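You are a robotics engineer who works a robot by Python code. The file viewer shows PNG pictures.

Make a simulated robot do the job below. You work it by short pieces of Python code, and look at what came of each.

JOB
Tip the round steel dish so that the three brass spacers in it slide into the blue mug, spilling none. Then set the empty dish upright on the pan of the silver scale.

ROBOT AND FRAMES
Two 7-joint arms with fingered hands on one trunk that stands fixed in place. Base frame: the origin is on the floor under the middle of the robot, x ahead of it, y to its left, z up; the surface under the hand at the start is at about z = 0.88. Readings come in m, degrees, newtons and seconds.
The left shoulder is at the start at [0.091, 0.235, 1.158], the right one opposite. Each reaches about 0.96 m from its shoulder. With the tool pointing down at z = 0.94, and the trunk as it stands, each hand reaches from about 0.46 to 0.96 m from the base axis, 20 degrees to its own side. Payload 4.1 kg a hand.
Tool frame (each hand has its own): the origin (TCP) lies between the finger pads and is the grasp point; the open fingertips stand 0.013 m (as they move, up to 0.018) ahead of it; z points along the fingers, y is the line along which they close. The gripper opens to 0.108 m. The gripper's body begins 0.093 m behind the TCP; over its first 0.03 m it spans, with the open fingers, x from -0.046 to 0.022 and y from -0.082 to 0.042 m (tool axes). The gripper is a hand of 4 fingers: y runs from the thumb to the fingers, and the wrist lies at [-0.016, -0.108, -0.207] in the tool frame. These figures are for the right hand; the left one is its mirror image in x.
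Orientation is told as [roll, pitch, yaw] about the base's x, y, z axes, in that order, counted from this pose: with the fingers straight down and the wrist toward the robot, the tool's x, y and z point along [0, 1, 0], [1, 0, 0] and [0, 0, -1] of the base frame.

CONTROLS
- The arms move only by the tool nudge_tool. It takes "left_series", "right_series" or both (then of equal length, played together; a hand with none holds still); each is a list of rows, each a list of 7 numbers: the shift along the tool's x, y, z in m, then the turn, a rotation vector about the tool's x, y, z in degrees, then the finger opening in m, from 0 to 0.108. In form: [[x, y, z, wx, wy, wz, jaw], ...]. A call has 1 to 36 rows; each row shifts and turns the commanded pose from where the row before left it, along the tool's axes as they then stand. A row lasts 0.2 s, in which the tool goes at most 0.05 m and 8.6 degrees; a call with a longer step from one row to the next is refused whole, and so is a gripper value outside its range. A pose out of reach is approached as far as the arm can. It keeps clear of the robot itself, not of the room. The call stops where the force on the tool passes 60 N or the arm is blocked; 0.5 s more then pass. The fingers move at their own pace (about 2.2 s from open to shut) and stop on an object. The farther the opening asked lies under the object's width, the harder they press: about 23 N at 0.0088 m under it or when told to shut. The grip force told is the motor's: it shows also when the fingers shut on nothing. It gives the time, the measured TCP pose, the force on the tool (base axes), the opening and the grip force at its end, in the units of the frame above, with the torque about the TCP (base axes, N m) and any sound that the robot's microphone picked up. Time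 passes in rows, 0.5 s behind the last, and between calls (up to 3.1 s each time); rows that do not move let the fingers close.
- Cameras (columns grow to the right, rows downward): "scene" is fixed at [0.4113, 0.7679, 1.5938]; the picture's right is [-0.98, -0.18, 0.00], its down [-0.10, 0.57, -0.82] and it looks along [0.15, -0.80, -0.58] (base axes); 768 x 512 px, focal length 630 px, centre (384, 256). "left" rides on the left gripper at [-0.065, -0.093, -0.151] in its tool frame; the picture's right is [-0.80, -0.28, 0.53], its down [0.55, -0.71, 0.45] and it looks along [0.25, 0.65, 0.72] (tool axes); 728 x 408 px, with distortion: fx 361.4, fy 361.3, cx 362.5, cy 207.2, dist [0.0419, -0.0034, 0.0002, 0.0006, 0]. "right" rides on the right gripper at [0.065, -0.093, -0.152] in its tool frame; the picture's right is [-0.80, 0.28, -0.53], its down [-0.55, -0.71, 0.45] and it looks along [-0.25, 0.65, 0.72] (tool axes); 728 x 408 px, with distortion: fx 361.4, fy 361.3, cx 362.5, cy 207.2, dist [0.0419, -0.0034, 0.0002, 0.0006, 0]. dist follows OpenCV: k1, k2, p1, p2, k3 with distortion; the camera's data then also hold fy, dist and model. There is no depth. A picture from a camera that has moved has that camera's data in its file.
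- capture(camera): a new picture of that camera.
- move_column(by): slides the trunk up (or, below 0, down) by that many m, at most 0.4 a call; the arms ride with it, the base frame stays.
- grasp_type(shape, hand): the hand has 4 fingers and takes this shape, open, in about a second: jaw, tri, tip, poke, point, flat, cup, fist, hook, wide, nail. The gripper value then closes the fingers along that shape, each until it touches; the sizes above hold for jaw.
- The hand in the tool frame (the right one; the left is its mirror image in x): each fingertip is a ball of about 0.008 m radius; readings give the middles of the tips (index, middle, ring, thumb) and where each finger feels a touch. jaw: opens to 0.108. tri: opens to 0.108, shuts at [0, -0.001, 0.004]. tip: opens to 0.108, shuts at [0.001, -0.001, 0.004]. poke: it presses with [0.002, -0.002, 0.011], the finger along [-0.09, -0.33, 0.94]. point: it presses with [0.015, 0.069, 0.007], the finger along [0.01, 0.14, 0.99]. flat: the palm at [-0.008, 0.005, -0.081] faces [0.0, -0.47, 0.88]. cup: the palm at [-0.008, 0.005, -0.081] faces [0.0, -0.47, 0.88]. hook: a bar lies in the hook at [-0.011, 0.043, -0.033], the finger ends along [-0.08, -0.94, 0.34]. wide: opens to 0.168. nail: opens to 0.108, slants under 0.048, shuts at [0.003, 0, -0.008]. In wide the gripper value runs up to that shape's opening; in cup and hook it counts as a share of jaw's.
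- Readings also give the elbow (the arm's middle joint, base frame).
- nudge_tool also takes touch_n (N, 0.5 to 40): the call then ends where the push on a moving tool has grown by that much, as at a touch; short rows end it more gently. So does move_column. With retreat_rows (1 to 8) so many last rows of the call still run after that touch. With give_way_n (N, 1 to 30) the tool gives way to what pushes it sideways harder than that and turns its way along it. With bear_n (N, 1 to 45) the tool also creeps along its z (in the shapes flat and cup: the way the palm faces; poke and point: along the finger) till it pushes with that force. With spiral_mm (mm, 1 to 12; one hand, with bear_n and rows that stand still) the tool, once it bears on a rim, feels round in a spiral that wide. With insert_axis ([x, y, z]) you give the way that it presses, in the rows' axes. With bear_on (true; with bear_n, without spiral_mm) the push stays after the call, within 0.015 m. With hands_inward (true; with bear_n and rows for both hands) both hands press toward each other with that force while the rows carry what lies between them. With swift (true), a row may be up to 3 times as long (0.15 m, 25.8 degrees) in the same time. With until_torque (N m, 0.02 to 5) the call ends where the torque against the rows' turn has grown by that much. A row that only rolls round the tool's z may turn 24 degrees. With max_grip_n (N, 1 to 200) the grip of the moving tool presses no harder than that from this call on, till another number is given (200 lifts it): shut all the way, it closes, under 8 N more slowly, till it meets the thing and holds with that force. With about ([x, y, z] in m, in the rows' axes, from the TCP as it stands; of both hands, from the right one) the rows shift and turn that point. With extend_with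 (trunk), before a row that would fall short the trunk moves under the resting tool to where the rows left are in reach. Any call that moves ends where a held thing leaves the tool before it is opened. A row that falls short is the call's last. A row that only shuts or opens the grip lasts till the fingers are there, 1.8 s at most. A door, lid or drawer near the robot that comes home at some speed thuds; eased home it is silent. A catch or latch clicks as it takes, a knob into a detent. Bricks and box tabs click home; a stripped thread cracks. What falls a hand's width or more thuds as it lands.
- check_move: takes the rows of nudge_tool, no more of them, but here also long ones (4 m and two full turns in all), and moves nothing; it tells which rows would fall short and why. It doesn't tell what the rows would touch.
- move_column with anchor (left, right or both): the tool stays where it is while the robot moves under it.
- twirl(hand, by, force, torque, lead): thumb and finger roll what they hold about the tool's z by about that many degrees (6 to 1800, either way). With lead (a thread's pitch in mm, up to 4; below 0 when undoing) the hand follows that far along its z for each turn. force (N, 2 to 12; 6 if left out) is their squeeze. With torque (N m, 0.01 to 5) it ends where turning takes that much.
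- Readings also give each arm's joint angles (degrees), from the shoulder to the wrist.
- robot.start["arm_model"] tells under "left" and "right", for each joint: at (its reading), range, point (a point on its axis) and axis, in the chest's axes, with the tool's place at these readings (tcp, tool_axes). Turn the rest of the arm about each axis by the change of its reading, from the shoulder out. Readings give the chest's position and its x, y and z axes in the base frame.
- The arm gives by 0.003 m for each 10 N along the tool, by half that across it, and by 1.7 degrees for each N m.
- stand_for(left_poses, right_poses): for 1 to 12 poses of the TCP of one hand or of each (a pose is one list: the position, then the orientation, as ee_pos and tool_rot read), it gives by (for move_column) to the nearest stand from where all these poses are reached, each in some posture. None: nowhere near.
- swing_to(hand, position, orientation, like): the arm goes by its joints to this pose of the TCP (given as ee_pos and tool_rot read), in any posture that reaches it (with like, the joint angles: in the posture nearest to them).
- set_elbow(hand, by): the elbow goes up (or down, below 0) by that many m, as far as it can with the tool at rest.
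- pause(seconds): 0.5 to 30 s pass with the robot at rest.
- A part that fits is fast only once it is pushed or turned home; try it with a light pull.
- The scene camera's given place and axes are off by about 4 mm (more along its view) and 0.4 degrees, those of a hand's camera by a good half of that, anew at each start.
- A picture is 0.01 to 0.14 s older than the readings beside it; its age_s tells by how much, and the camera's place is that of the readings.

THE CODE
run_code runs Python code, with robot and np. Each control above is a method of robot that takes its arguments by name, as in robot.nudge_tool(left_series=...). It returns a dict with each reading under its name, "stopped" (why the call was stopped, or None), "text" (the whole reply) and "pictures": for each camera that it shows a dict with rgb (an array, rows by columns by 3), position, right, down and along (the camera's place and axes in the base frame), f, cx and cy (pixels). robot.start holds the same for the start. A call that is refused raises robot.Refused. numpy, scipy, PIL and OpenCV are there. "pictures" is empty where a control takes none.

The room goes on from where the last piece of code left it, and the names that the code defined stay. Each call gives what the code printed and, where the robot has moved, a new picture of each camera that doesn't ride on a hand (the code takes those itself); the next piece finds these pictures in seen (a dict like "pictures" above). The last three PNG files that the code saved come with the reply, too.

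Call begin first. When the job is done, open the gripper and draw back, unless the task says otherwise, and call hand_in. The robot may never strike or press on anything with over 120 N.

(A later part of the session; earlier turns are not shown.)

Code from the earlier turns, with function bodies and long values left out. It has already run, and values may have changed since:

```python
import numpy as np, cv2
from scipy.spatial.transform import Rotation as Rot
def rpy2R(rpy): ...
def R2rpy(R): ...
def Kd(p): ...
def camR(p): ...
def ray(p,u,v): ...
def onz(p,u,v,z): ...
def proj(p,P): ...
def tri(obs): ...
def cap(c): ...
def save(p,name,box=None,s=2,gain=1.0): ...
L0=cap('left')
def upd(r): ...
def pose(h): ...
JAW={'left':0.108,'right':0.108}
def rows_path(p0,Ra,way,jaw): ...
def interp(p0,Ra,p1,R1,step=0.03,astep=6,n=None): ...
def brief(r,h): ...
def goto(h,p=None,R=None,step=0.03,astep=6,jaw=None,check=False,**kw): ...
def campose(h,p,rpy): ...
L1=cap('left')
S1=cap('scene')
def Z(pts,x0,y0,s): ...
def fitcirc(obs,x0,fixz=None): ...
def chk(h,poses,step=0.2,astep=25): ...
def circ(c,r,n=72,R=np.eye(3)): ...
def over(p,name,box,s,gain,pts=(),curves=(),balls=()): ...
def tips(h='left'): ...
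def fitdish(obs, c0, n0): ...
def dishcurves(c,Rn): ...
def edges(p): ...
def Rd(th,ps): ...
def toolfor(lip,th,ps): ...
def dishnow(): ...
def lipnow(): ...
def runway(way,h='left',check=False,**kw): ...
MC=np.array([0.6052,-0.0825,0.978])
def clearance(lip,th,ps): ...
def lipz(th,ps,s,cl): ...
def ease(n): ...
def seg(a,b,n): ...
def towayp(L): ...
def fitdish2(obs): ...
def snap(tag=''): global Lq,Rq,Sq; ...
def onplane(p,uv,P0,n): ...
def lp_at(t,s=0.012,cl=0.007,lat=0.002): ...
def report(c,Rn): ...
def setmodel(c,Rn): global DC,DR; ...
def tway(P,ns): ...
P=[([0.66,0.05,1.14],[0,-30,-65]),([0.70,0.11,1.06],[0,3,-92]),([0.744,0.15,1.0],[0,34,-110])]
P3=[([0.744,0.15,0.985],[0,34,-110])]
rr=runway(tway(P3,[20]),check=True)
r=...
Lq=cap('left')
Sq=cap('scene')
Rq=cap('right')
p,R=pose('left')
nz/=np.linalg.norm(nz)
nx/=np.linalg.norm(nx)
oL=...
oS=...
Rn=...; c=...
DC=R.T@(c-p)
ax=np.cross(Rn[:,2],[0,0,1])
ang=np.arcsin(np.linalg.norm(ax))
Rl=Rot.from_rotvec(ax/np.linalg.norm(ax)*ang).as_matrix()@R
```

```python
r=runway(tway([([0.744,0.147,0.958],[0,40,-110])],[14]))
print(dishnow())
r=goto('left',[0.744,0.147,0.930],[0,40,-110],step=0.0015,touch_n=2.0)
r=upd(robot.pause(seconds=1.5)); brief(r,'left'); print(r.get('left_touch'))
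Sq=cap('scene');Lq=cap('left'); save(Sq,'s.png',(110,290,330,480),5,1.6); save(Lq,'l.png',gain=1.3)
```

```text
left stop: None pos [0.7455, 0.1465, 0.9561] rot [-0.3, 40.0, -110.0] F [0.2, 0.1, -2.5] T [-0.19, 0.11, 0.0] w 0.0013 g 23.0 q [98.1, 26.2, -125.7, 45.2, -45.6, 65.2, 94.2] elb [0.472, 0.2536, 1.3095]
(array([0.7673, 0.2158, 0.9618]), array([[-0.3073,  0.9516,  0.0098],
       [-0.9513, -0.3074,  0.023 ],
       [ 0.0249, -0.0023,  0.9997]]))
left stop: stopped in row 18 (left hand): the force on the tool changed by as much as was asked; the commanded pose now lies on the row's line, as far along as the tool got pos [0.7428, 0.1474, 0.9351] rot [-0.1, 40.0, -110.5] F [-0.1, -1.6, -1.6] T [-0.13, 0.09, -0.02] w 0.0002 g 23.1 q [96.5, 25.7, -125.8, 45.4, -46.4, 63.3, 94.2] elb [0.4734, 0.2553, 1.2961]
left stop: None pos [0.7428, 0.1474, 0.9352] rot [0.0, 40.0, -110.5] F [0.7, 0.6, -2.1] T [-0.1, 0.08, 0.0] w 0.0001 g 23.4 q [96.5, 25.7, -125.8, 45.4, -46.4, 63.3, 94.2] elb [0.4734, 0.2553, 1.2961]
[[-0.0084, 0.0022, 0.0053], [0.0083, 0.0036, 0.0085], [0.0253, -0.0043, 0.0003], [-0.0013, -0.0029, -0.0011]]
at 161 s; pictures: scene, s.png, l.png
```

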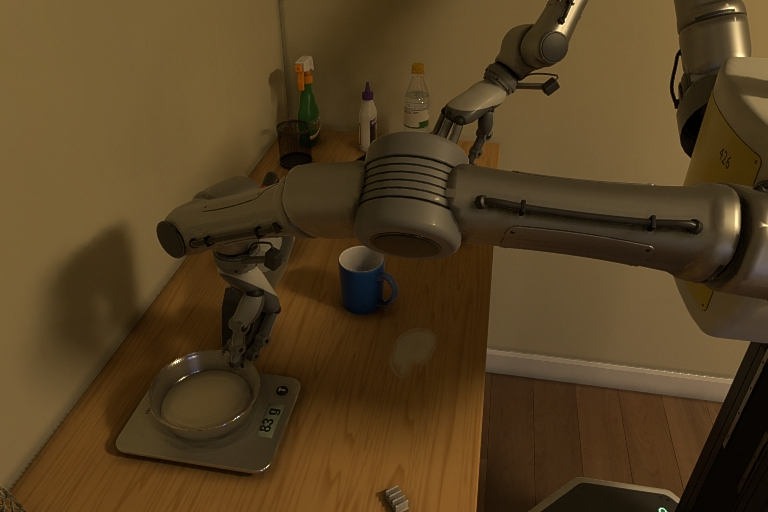

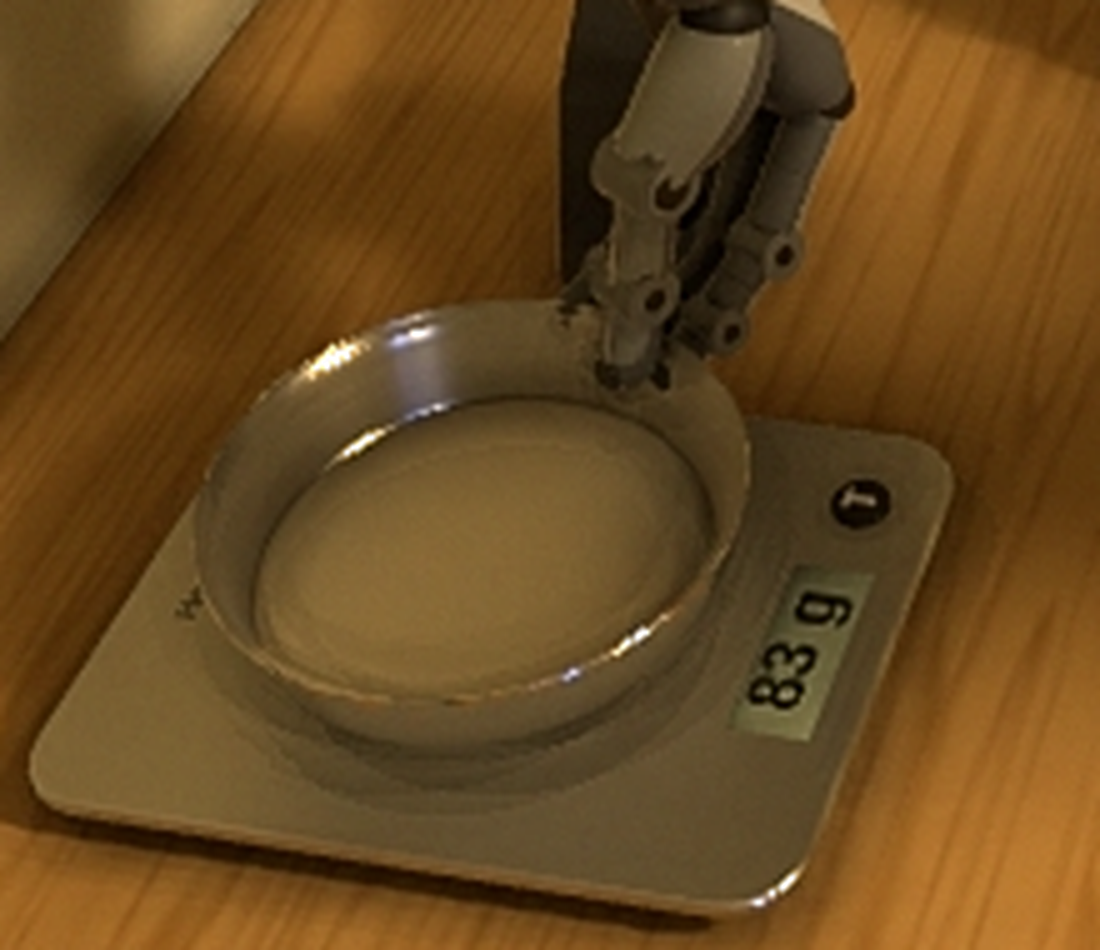

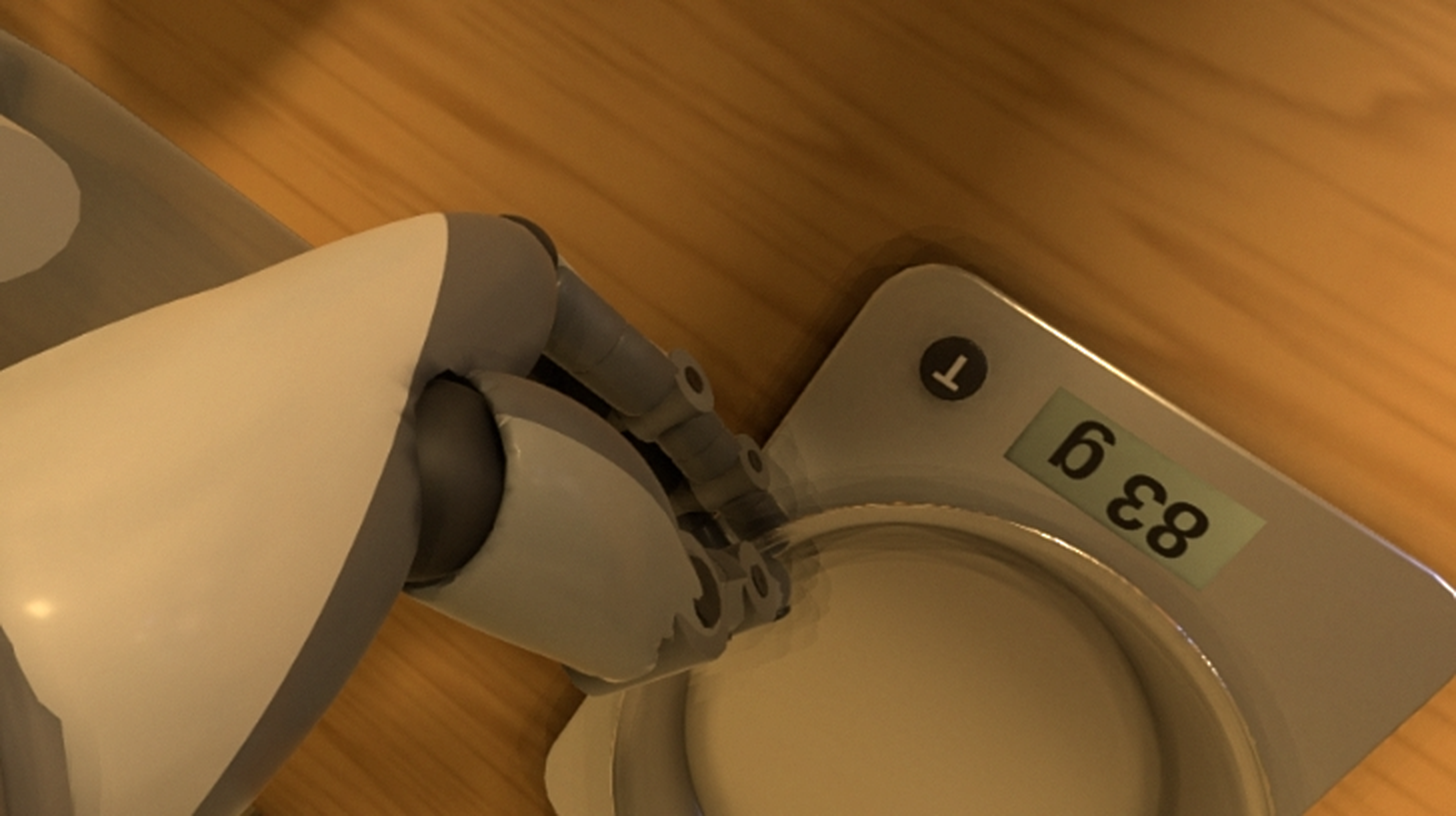

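```python
p,R=pose('left')
r=goto('left',p+[0,0,-0.0016],R,step=0.0008)
r=upd(robot.pause(seconds=1.0)); brief(r,'left')
save(cap('left'),'l0.png',(400,140,728,408),2,1.4)
for w in [0.004,0.008,0.013,0.019]:
    r=upd(robot.nudge_tool(left_series=[[0,0,0,0,0,0,w]]*2)); JAW['left']=w; brief(r,'left'); print('  ',r.get('left_touch'),'heard' in r['text'])
print(tips())
Sq=cap('scene');Lq=cap('left'); save(Sq,'s.png',(110,290,330,480),5,1.6); save(Lq,'l.png',gain=1.3)
```

```text
left stop: None pos [0.744, 0.1481, 0.9323] rot [-0.1, 40.0, -110.5] F [-0.1, -0.7, 0.2] T [-0.07, 0.1, 0.04] w 0.0001 g 22.9 q [96.2, 25.6, -125.8, 45.0, -46.3, 63.3, 94.0] elb [0.4738, 0.2524, 1.2942]
left stop: None pos [0.7437, 0.148, 0.9323] rot [-0.1, 40.0, -110.5] F [1.6, -1.1, 0.8] T [-0.08, 0.1, -0.01] w 0.0001 g 22.7 q [96.3, 25.6, -125.8, 45.1, -46.4, 63.3, 94.1] elb [0.4729, 0.2546, 1.2981]
left stop: None pos [0.7435, 0.1484, 0.9325] rot [0.0, 40.2, -110.4] F [0.3, -0.9, 0.2] T [0.01, 0.01, 0.0] w 0.0054 g 0.1 q [96.2, 25.5, -125.9, 45.1, -46.5, 63.2, 94.1] elb [0.4738, 0.2541, 1.2955]
   [None, None, None, [-0.0014, -0.0036, -0.0014]] False
left stop: None pos [0.7434, 0.1482, 0.9325] rot [0.0, 40.2, -110.4] F [0.1, 0.5, 0.3] T [0.01, 0.0, 0.0] w 0.0074 g 0.0 q [96.3, 25.5, -125.9, 45.1, -46.5, 63.1, 94.2] elb [0.4738, 0.2541, 1.2955]
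   None False
left stop: None pos [0.7434, 0.1482, 0.9325] rot [0.0, 40.2, -110.4] F [0.0, -0.7, -0.5] T [0.01, 0.01, 0.01] w 0.0138 g 0.1 q [96.3, 25.5, -125.9, 45.1, -46.5, 63.1, 94.2] elb [0.4738, 0.2541, 1.2955]
   None False
left stop: None pos [0.7434, 0.1482, 0.9325] rot [0.0, 40.2, -110.4] F [0.3, 0.6, -0.6] T [0.01, 0.04, 0.01] w 0.0205 g 0.1 q [96.3, 25.5, -125.9, 45.1, -46.5, 63.1, 94.2] elb [0.4738, 0.2541, 1.2955]
   None False
[array([0.7308, 0.1416, 0.9181]), array([0.7487, 0.1346, 0.9183]), array([0.7632, 0.1263, 0.9212]), array([0.7496, 0.1629, 0.941 ])]
at 166 s; pictures: scene, l0.png, s.png, l.png
```

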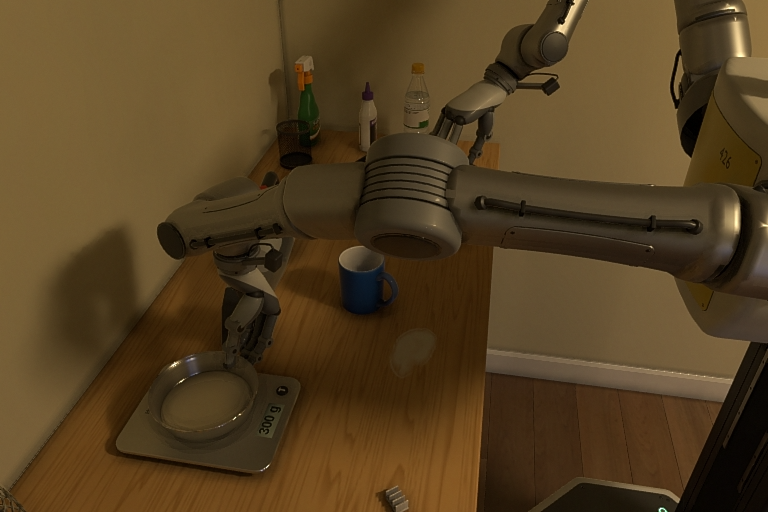

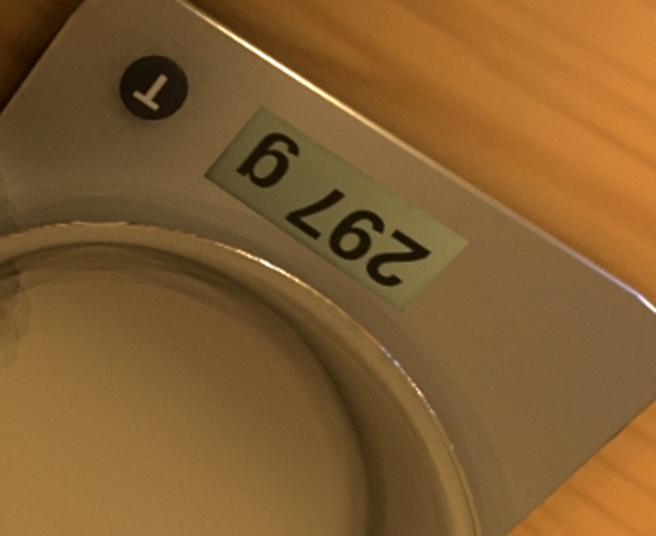

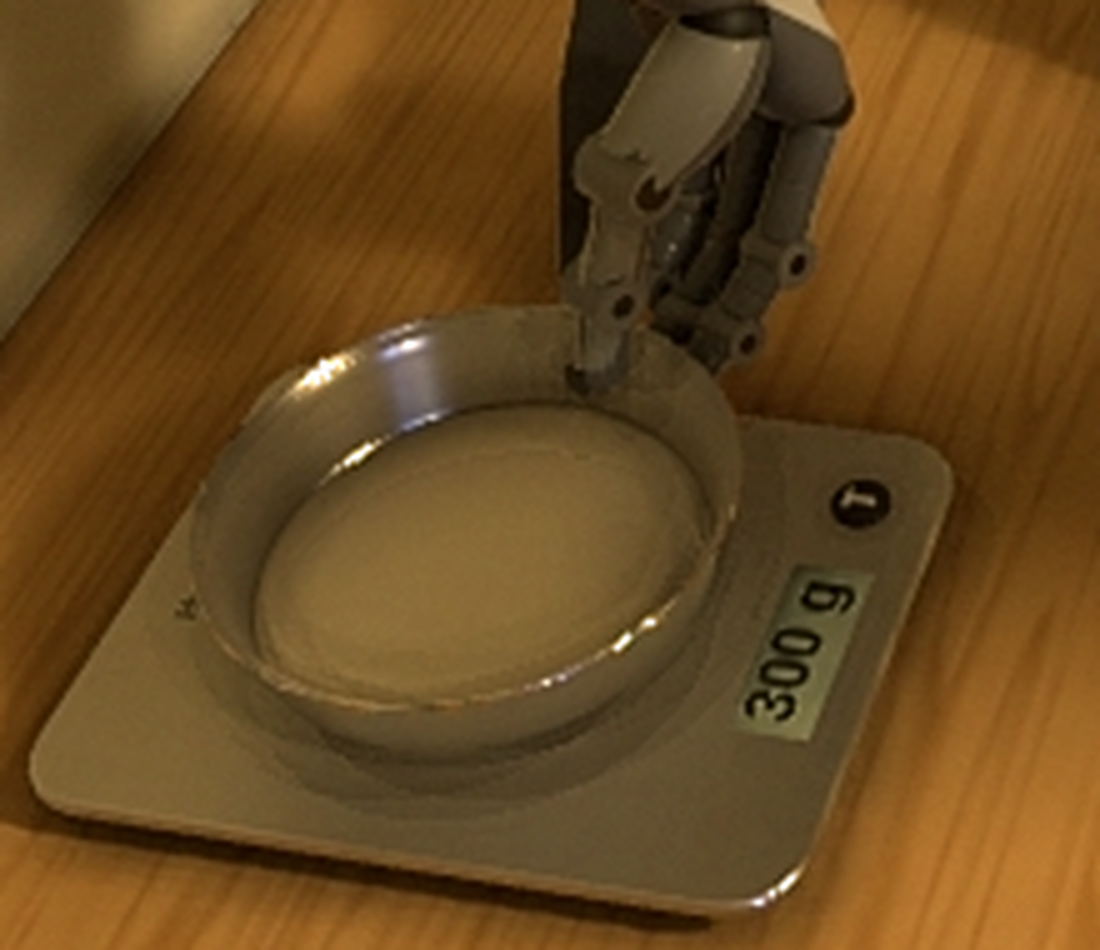

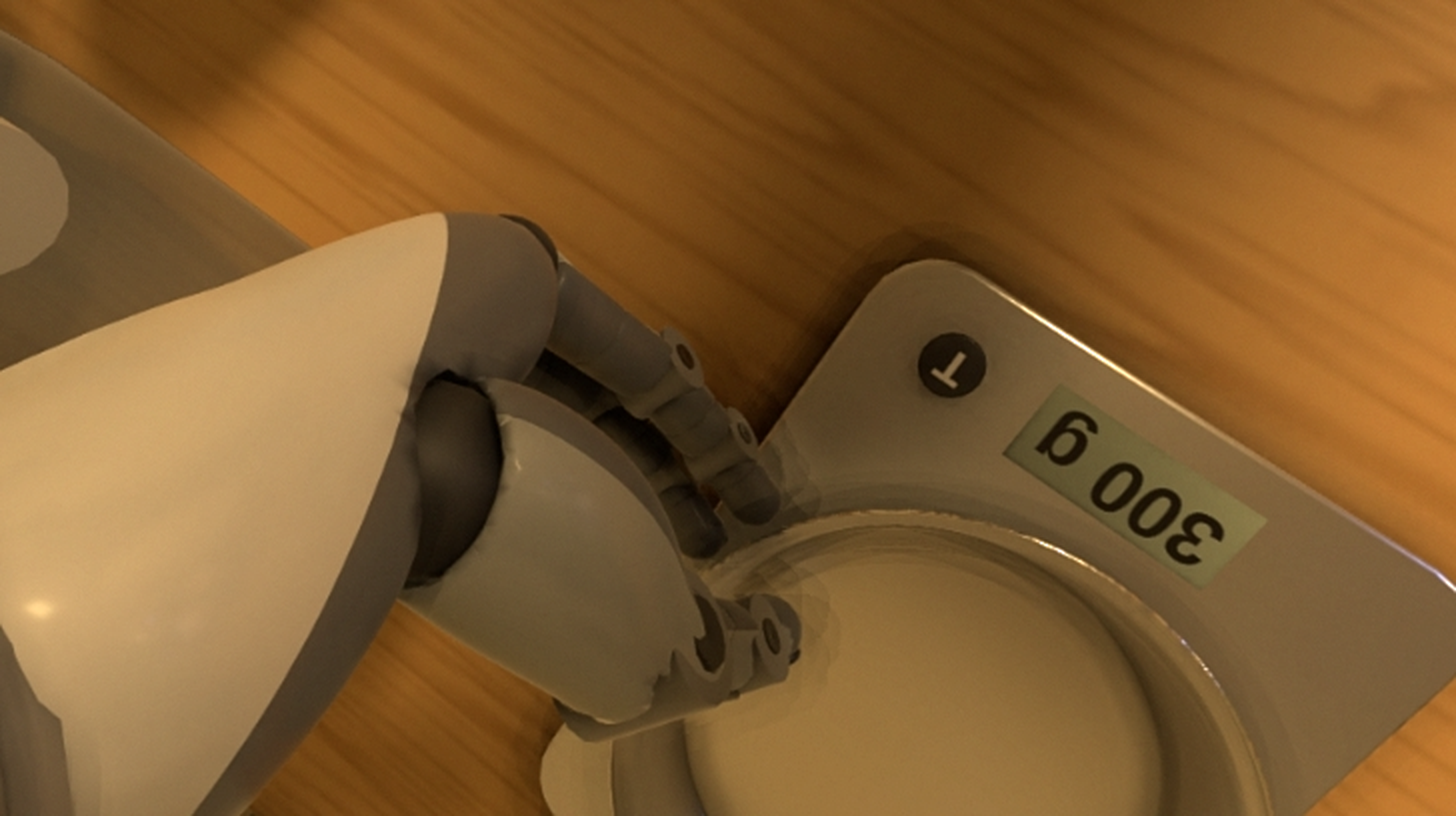

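```python
p,R=pose('left')
r=goto('left',p+[-0.0055,-0.015,0.045],R,step=0.004,touch_n=3)
if not r['stopped']:
    r=goto('left',[0.72,0.11,1.07],[0,34,-108],step=0.015)
    rr=goto('left',[0.668,-0.09,1.07],[0,34,-105],step=0.02,check=True)
    if 'every row is in reach' in rr['text']:
        r=goto('left',[0.668,-0.09,1.07],[0,34,-105],step=0.02)
Lq=cap('left'); save(Lq,'l.png',gain=1.4)
c=proj(Lq,MC-[0,0,0.05])[0]; save(Lq,'m.png',(int(c[0]-70),int(c[1]-70),int(c[0]+70),int(c[1]+70)),7,2.6)
```

```text
left stop: None pos [0.7379, 0.1327, 0.9781] rot [0.0, 40.2, -110.4] F [-0.6, 0.2, 0.4] T [-0.03, -0.02, 0.02] w 0.0205 g 0.1 q [100.7, 26.6, -124.9, 48.2, -46.5, 65.7, 96.4] elb [0.4703, 0.2503, 1.3287]
left stop: None pos [0.7178, 0.1116, 1.069] rot [0.1, 34.0, -108.1] F [0.0, 0.2, 0.4] T [0.04, -0.01, -0.01] w 0.0205 g 0.0 q [107.2, 31.9, -120.2, 53.0, -42.6, 71.5, 98.8] elb [0.4561, 0.2693, 1.3816]
every row is in reach
left fingertips at the last pose, as now bent (base frame): [[0.659, -0.1, 1.057], [0.678, -0.105, 1.057], [0.693, -0.112, 1.06], [0.676, -0.075, 1.078]]
left stop: None pos [0.6702, -0.0909, 1.0693] rot [0.0, 33.9, -104.8] F [-0.3, 0.3, -0.1] T [-0.02, 0.04, 0.0] w 0.0205 g 0.0 q [109.8, 9.8, -117.6, 39.3, -38.4, 75.2, 113.7] elb [0.4494, 0.1238, 1.3552]
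at 174 s; pictures: scene, l.png, m.png
```

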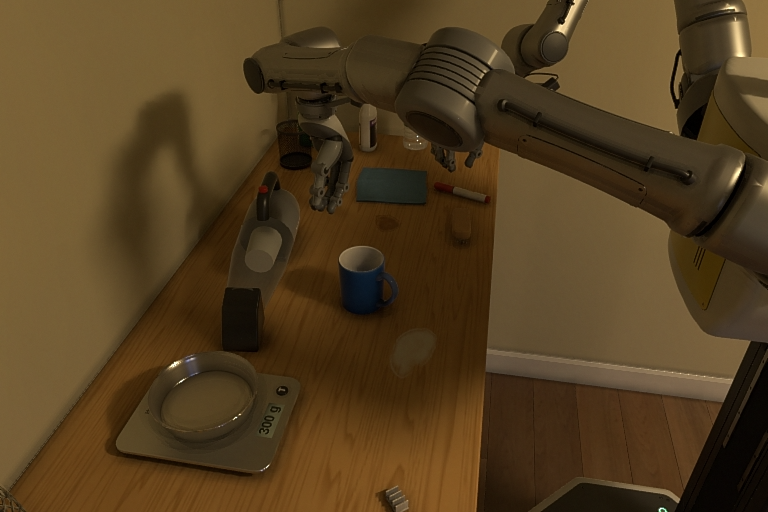

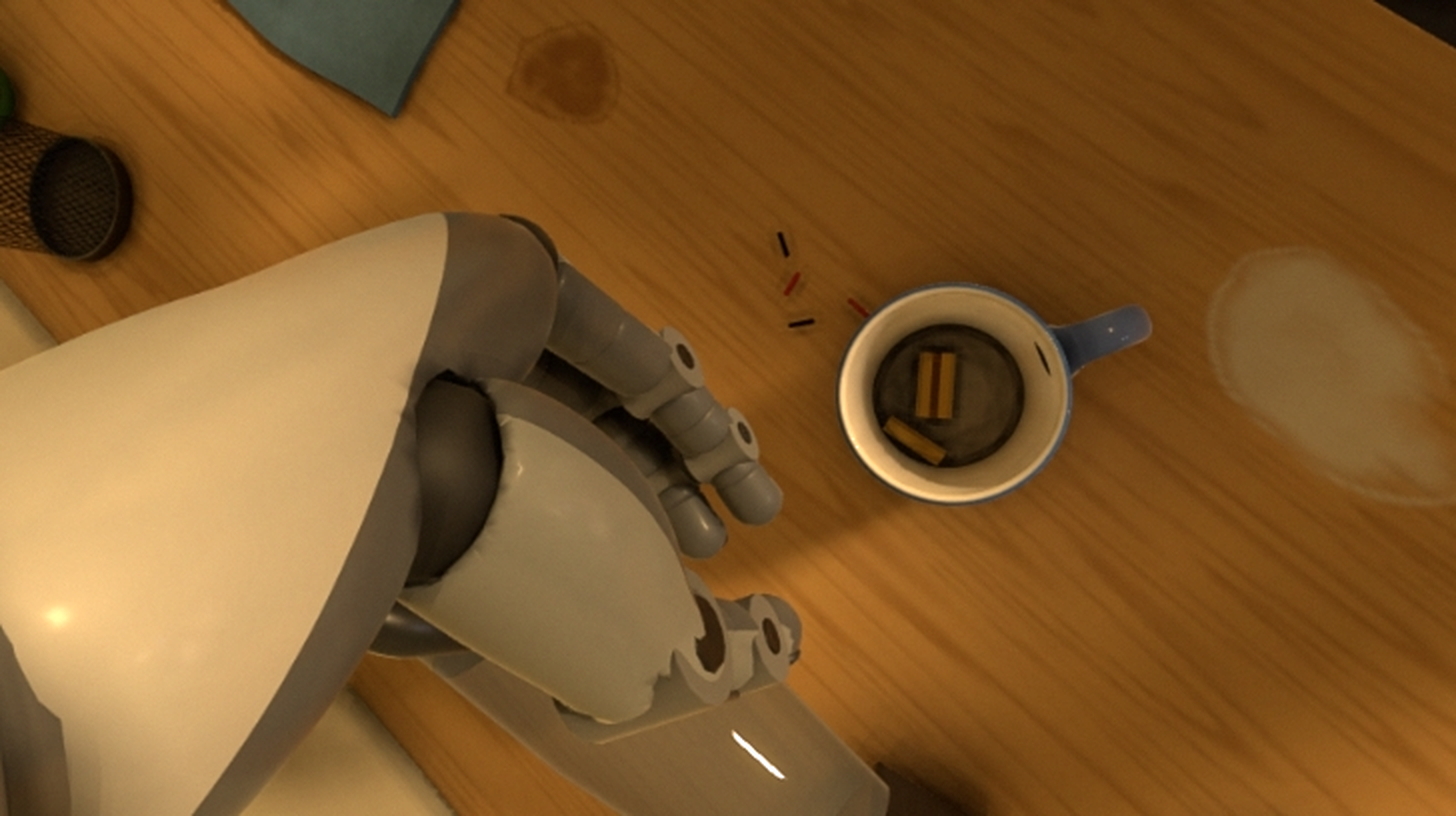

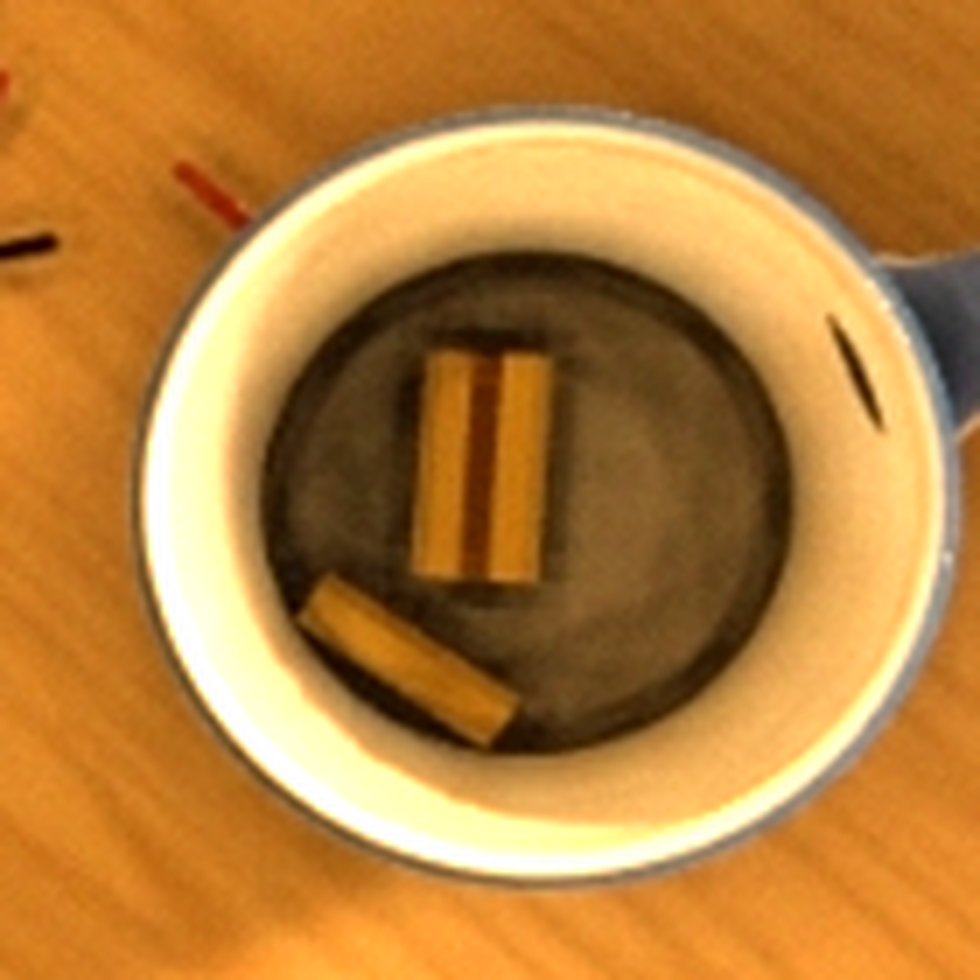

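```python
rr=goto('left',[0.58,0.10,1.20],[0,20,-85],step=0.025,check=True)
if 'every row is in reach' in rr['text']: goto('left',[0.58,0.10,1.20],[0,20,-85],step=0.025,jaw=0.108)
rr=goto('right',[0.52,-0.31,1.19],[0,-5,30],step=0.02,check=True)
if 'every row is in reach' in rr['text']: goto('right',[0.52,-0.31,1.19],[0,-5,30],step=0.02,jaw=0.108)
r=upd(robot.pause(seconds=2)); brief(r,'left'); brief(r,'right')
Sf=cap('scene'); save(Sf,'s.png',(90,40,520,512),2.2,1.6)
save(np.dstack([edges(S1),edges(Sf),edges(Sf)]),'d.png',(90,40,520,512),2.2,1.8)
save(cap('left'),'l.png',gain=1.4)
```

```text
every row is in reach
left fingertips at the last pose, as now bent (base frame): [[0.573, 0.085, 1.191], [0.592, 0.086, 1.191], [0.609, 0.086, 1.195], [0.58, 0.118, 1.204]]
left stop: None pos [0.5812, 0.1006, 1.2018] rot [0.0, 19.8, -84.8] F [-0.4, -0.4, 0.2] T [0.04, 0.02, -0.01] w 0.1057 g 0.1 q [123.0, 54.1, -117.1, 87.3, -37.7, 62.2, 131.1] elb [0.3658, 0.3782, 1.4894]
every row is in reach
right fingertips at the last pose, as now bent (base frame): [[0.535, -0.291, 1.189], [0.544, -0.307, 1.189], [0.553, -0.322, 1.193], [0.5, -0.322, 1.186]]
right stop: None pos [0.5186, -0.3104, 1.189] rot [0.0, -4.9, 30.2] F [0.9, -0.7, 0.0] T [0.01, 0.02, 0.01] w 0.1057 g 0.1 q [-5.0, 143.3, 6.0, 131.9, 128.8, -14.5, 6.4] elb [0.1189, -0.4655, 1.5473]
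left stop: None pos [0.5804, 0.1009, 1.1998] rot [0.1, 19.8, -84.8] F [0.6, 0.7, 0.3] T [0.02, 0.01, 0.0] w 0.1057 g 0.0 q [122.9, 54.1, -117.1, 87.4, -37.7, 62.1, 131.2] elb [0.3663, 0.3773, 1.4889]
right stop: None pos [0.5185, -0.3105, 1.1889] rot [0.0, -4.9, 30.2] F [0.2, -0.3, 0.1] T [-0.01, -0.02, 0.02] w 0.1057 g 0.0 q [-5.0, 143.3, 6.0, 131.9, 128.8, -14.5, 6.4] elb [0.1189, -0.4655, 1.5473]
at 181 s; pictures: scene, s.png, d.png, l.png
```

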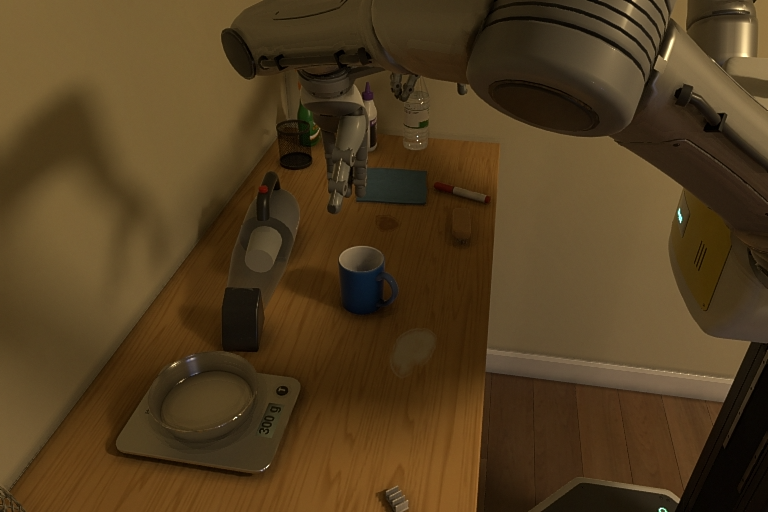

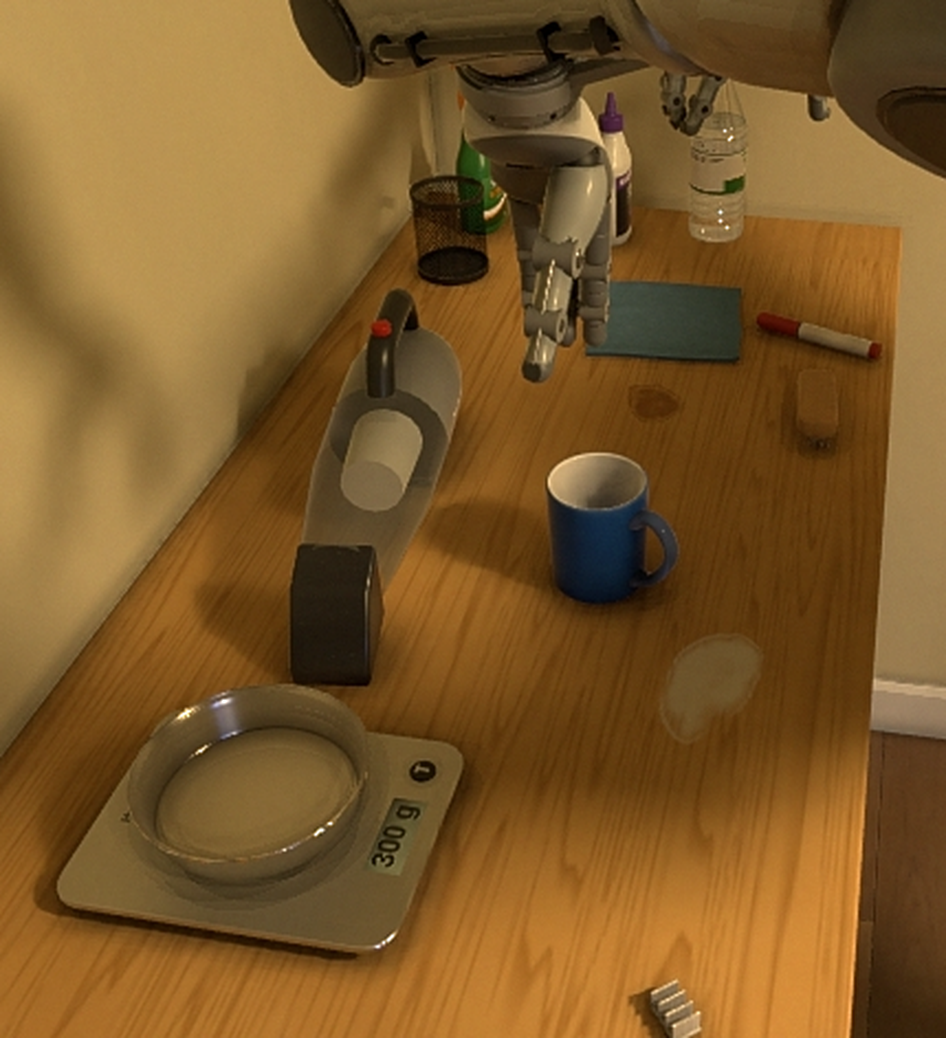

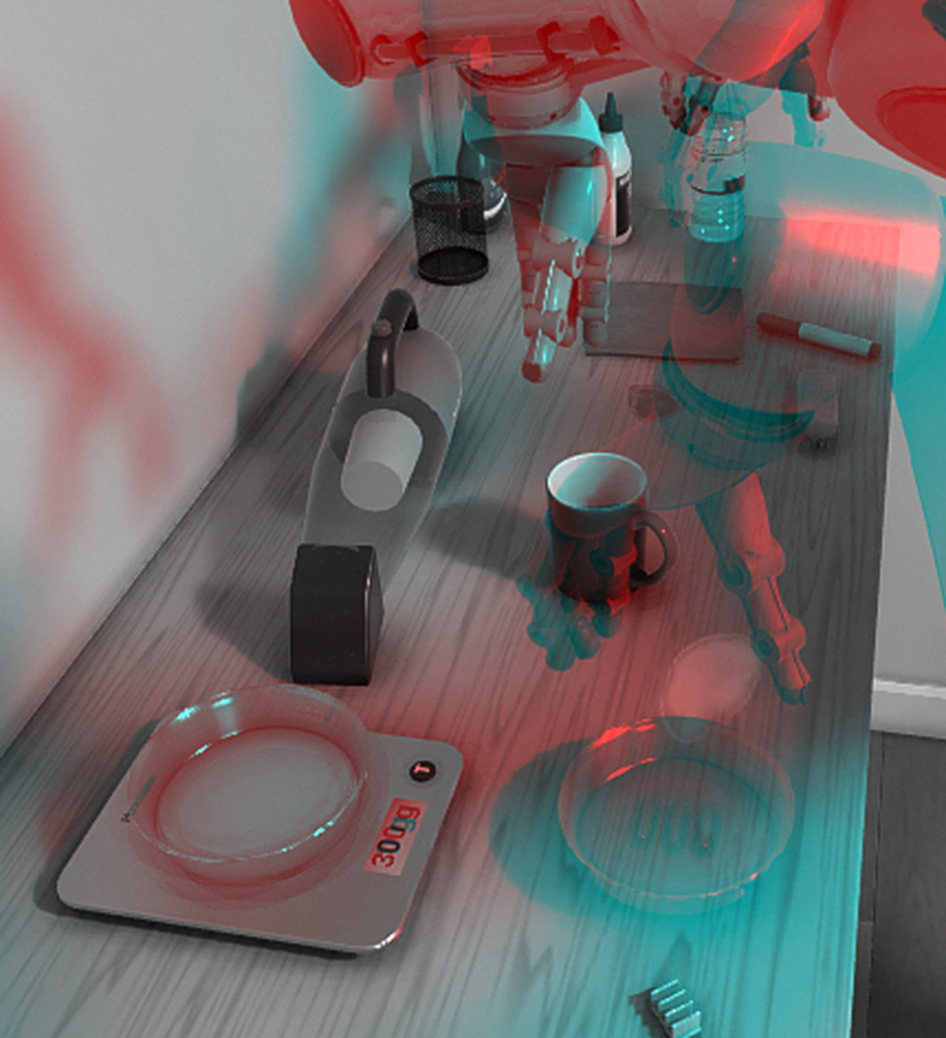

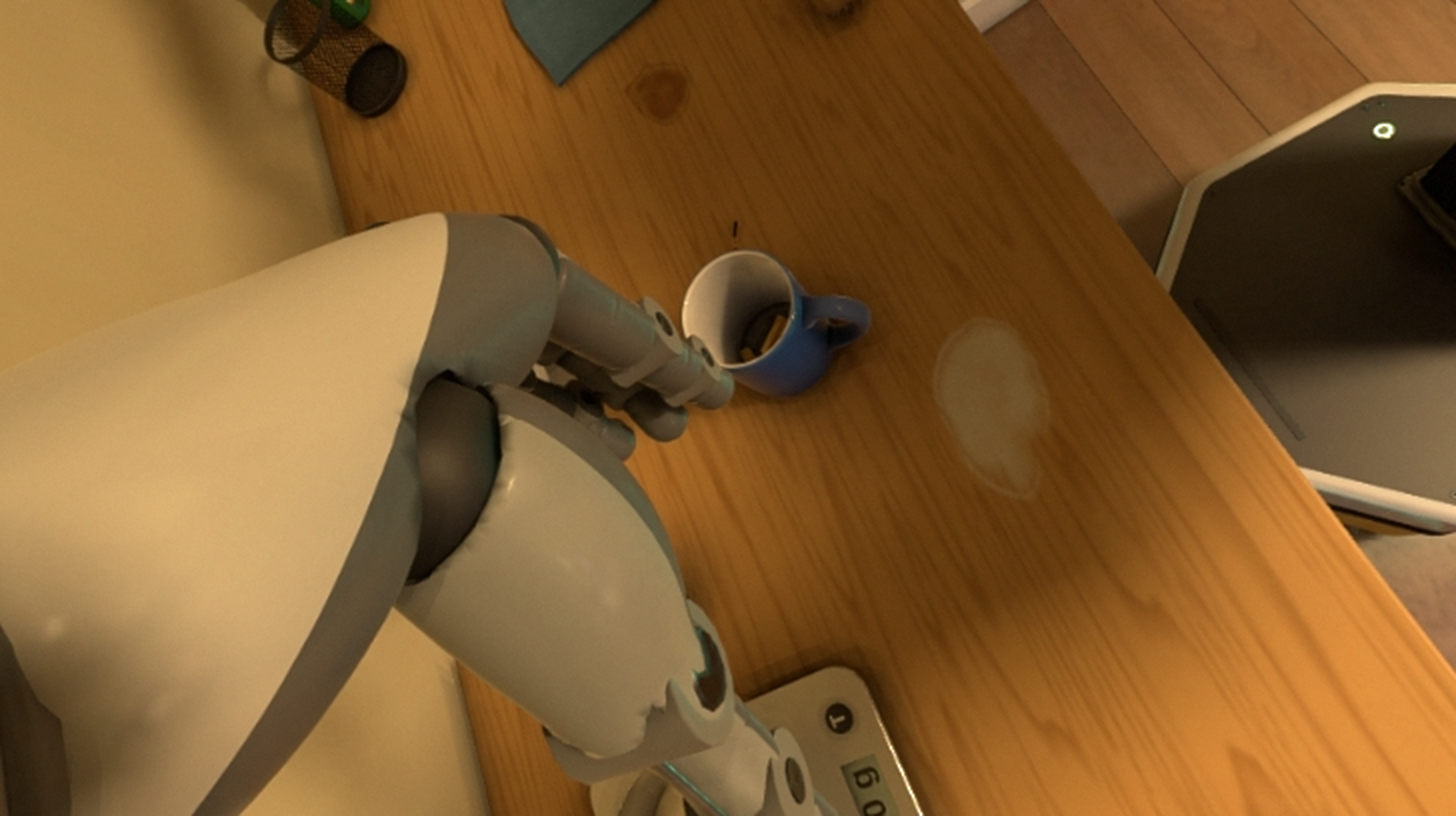

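Request:
hand_in()

```text
Handed in.
```

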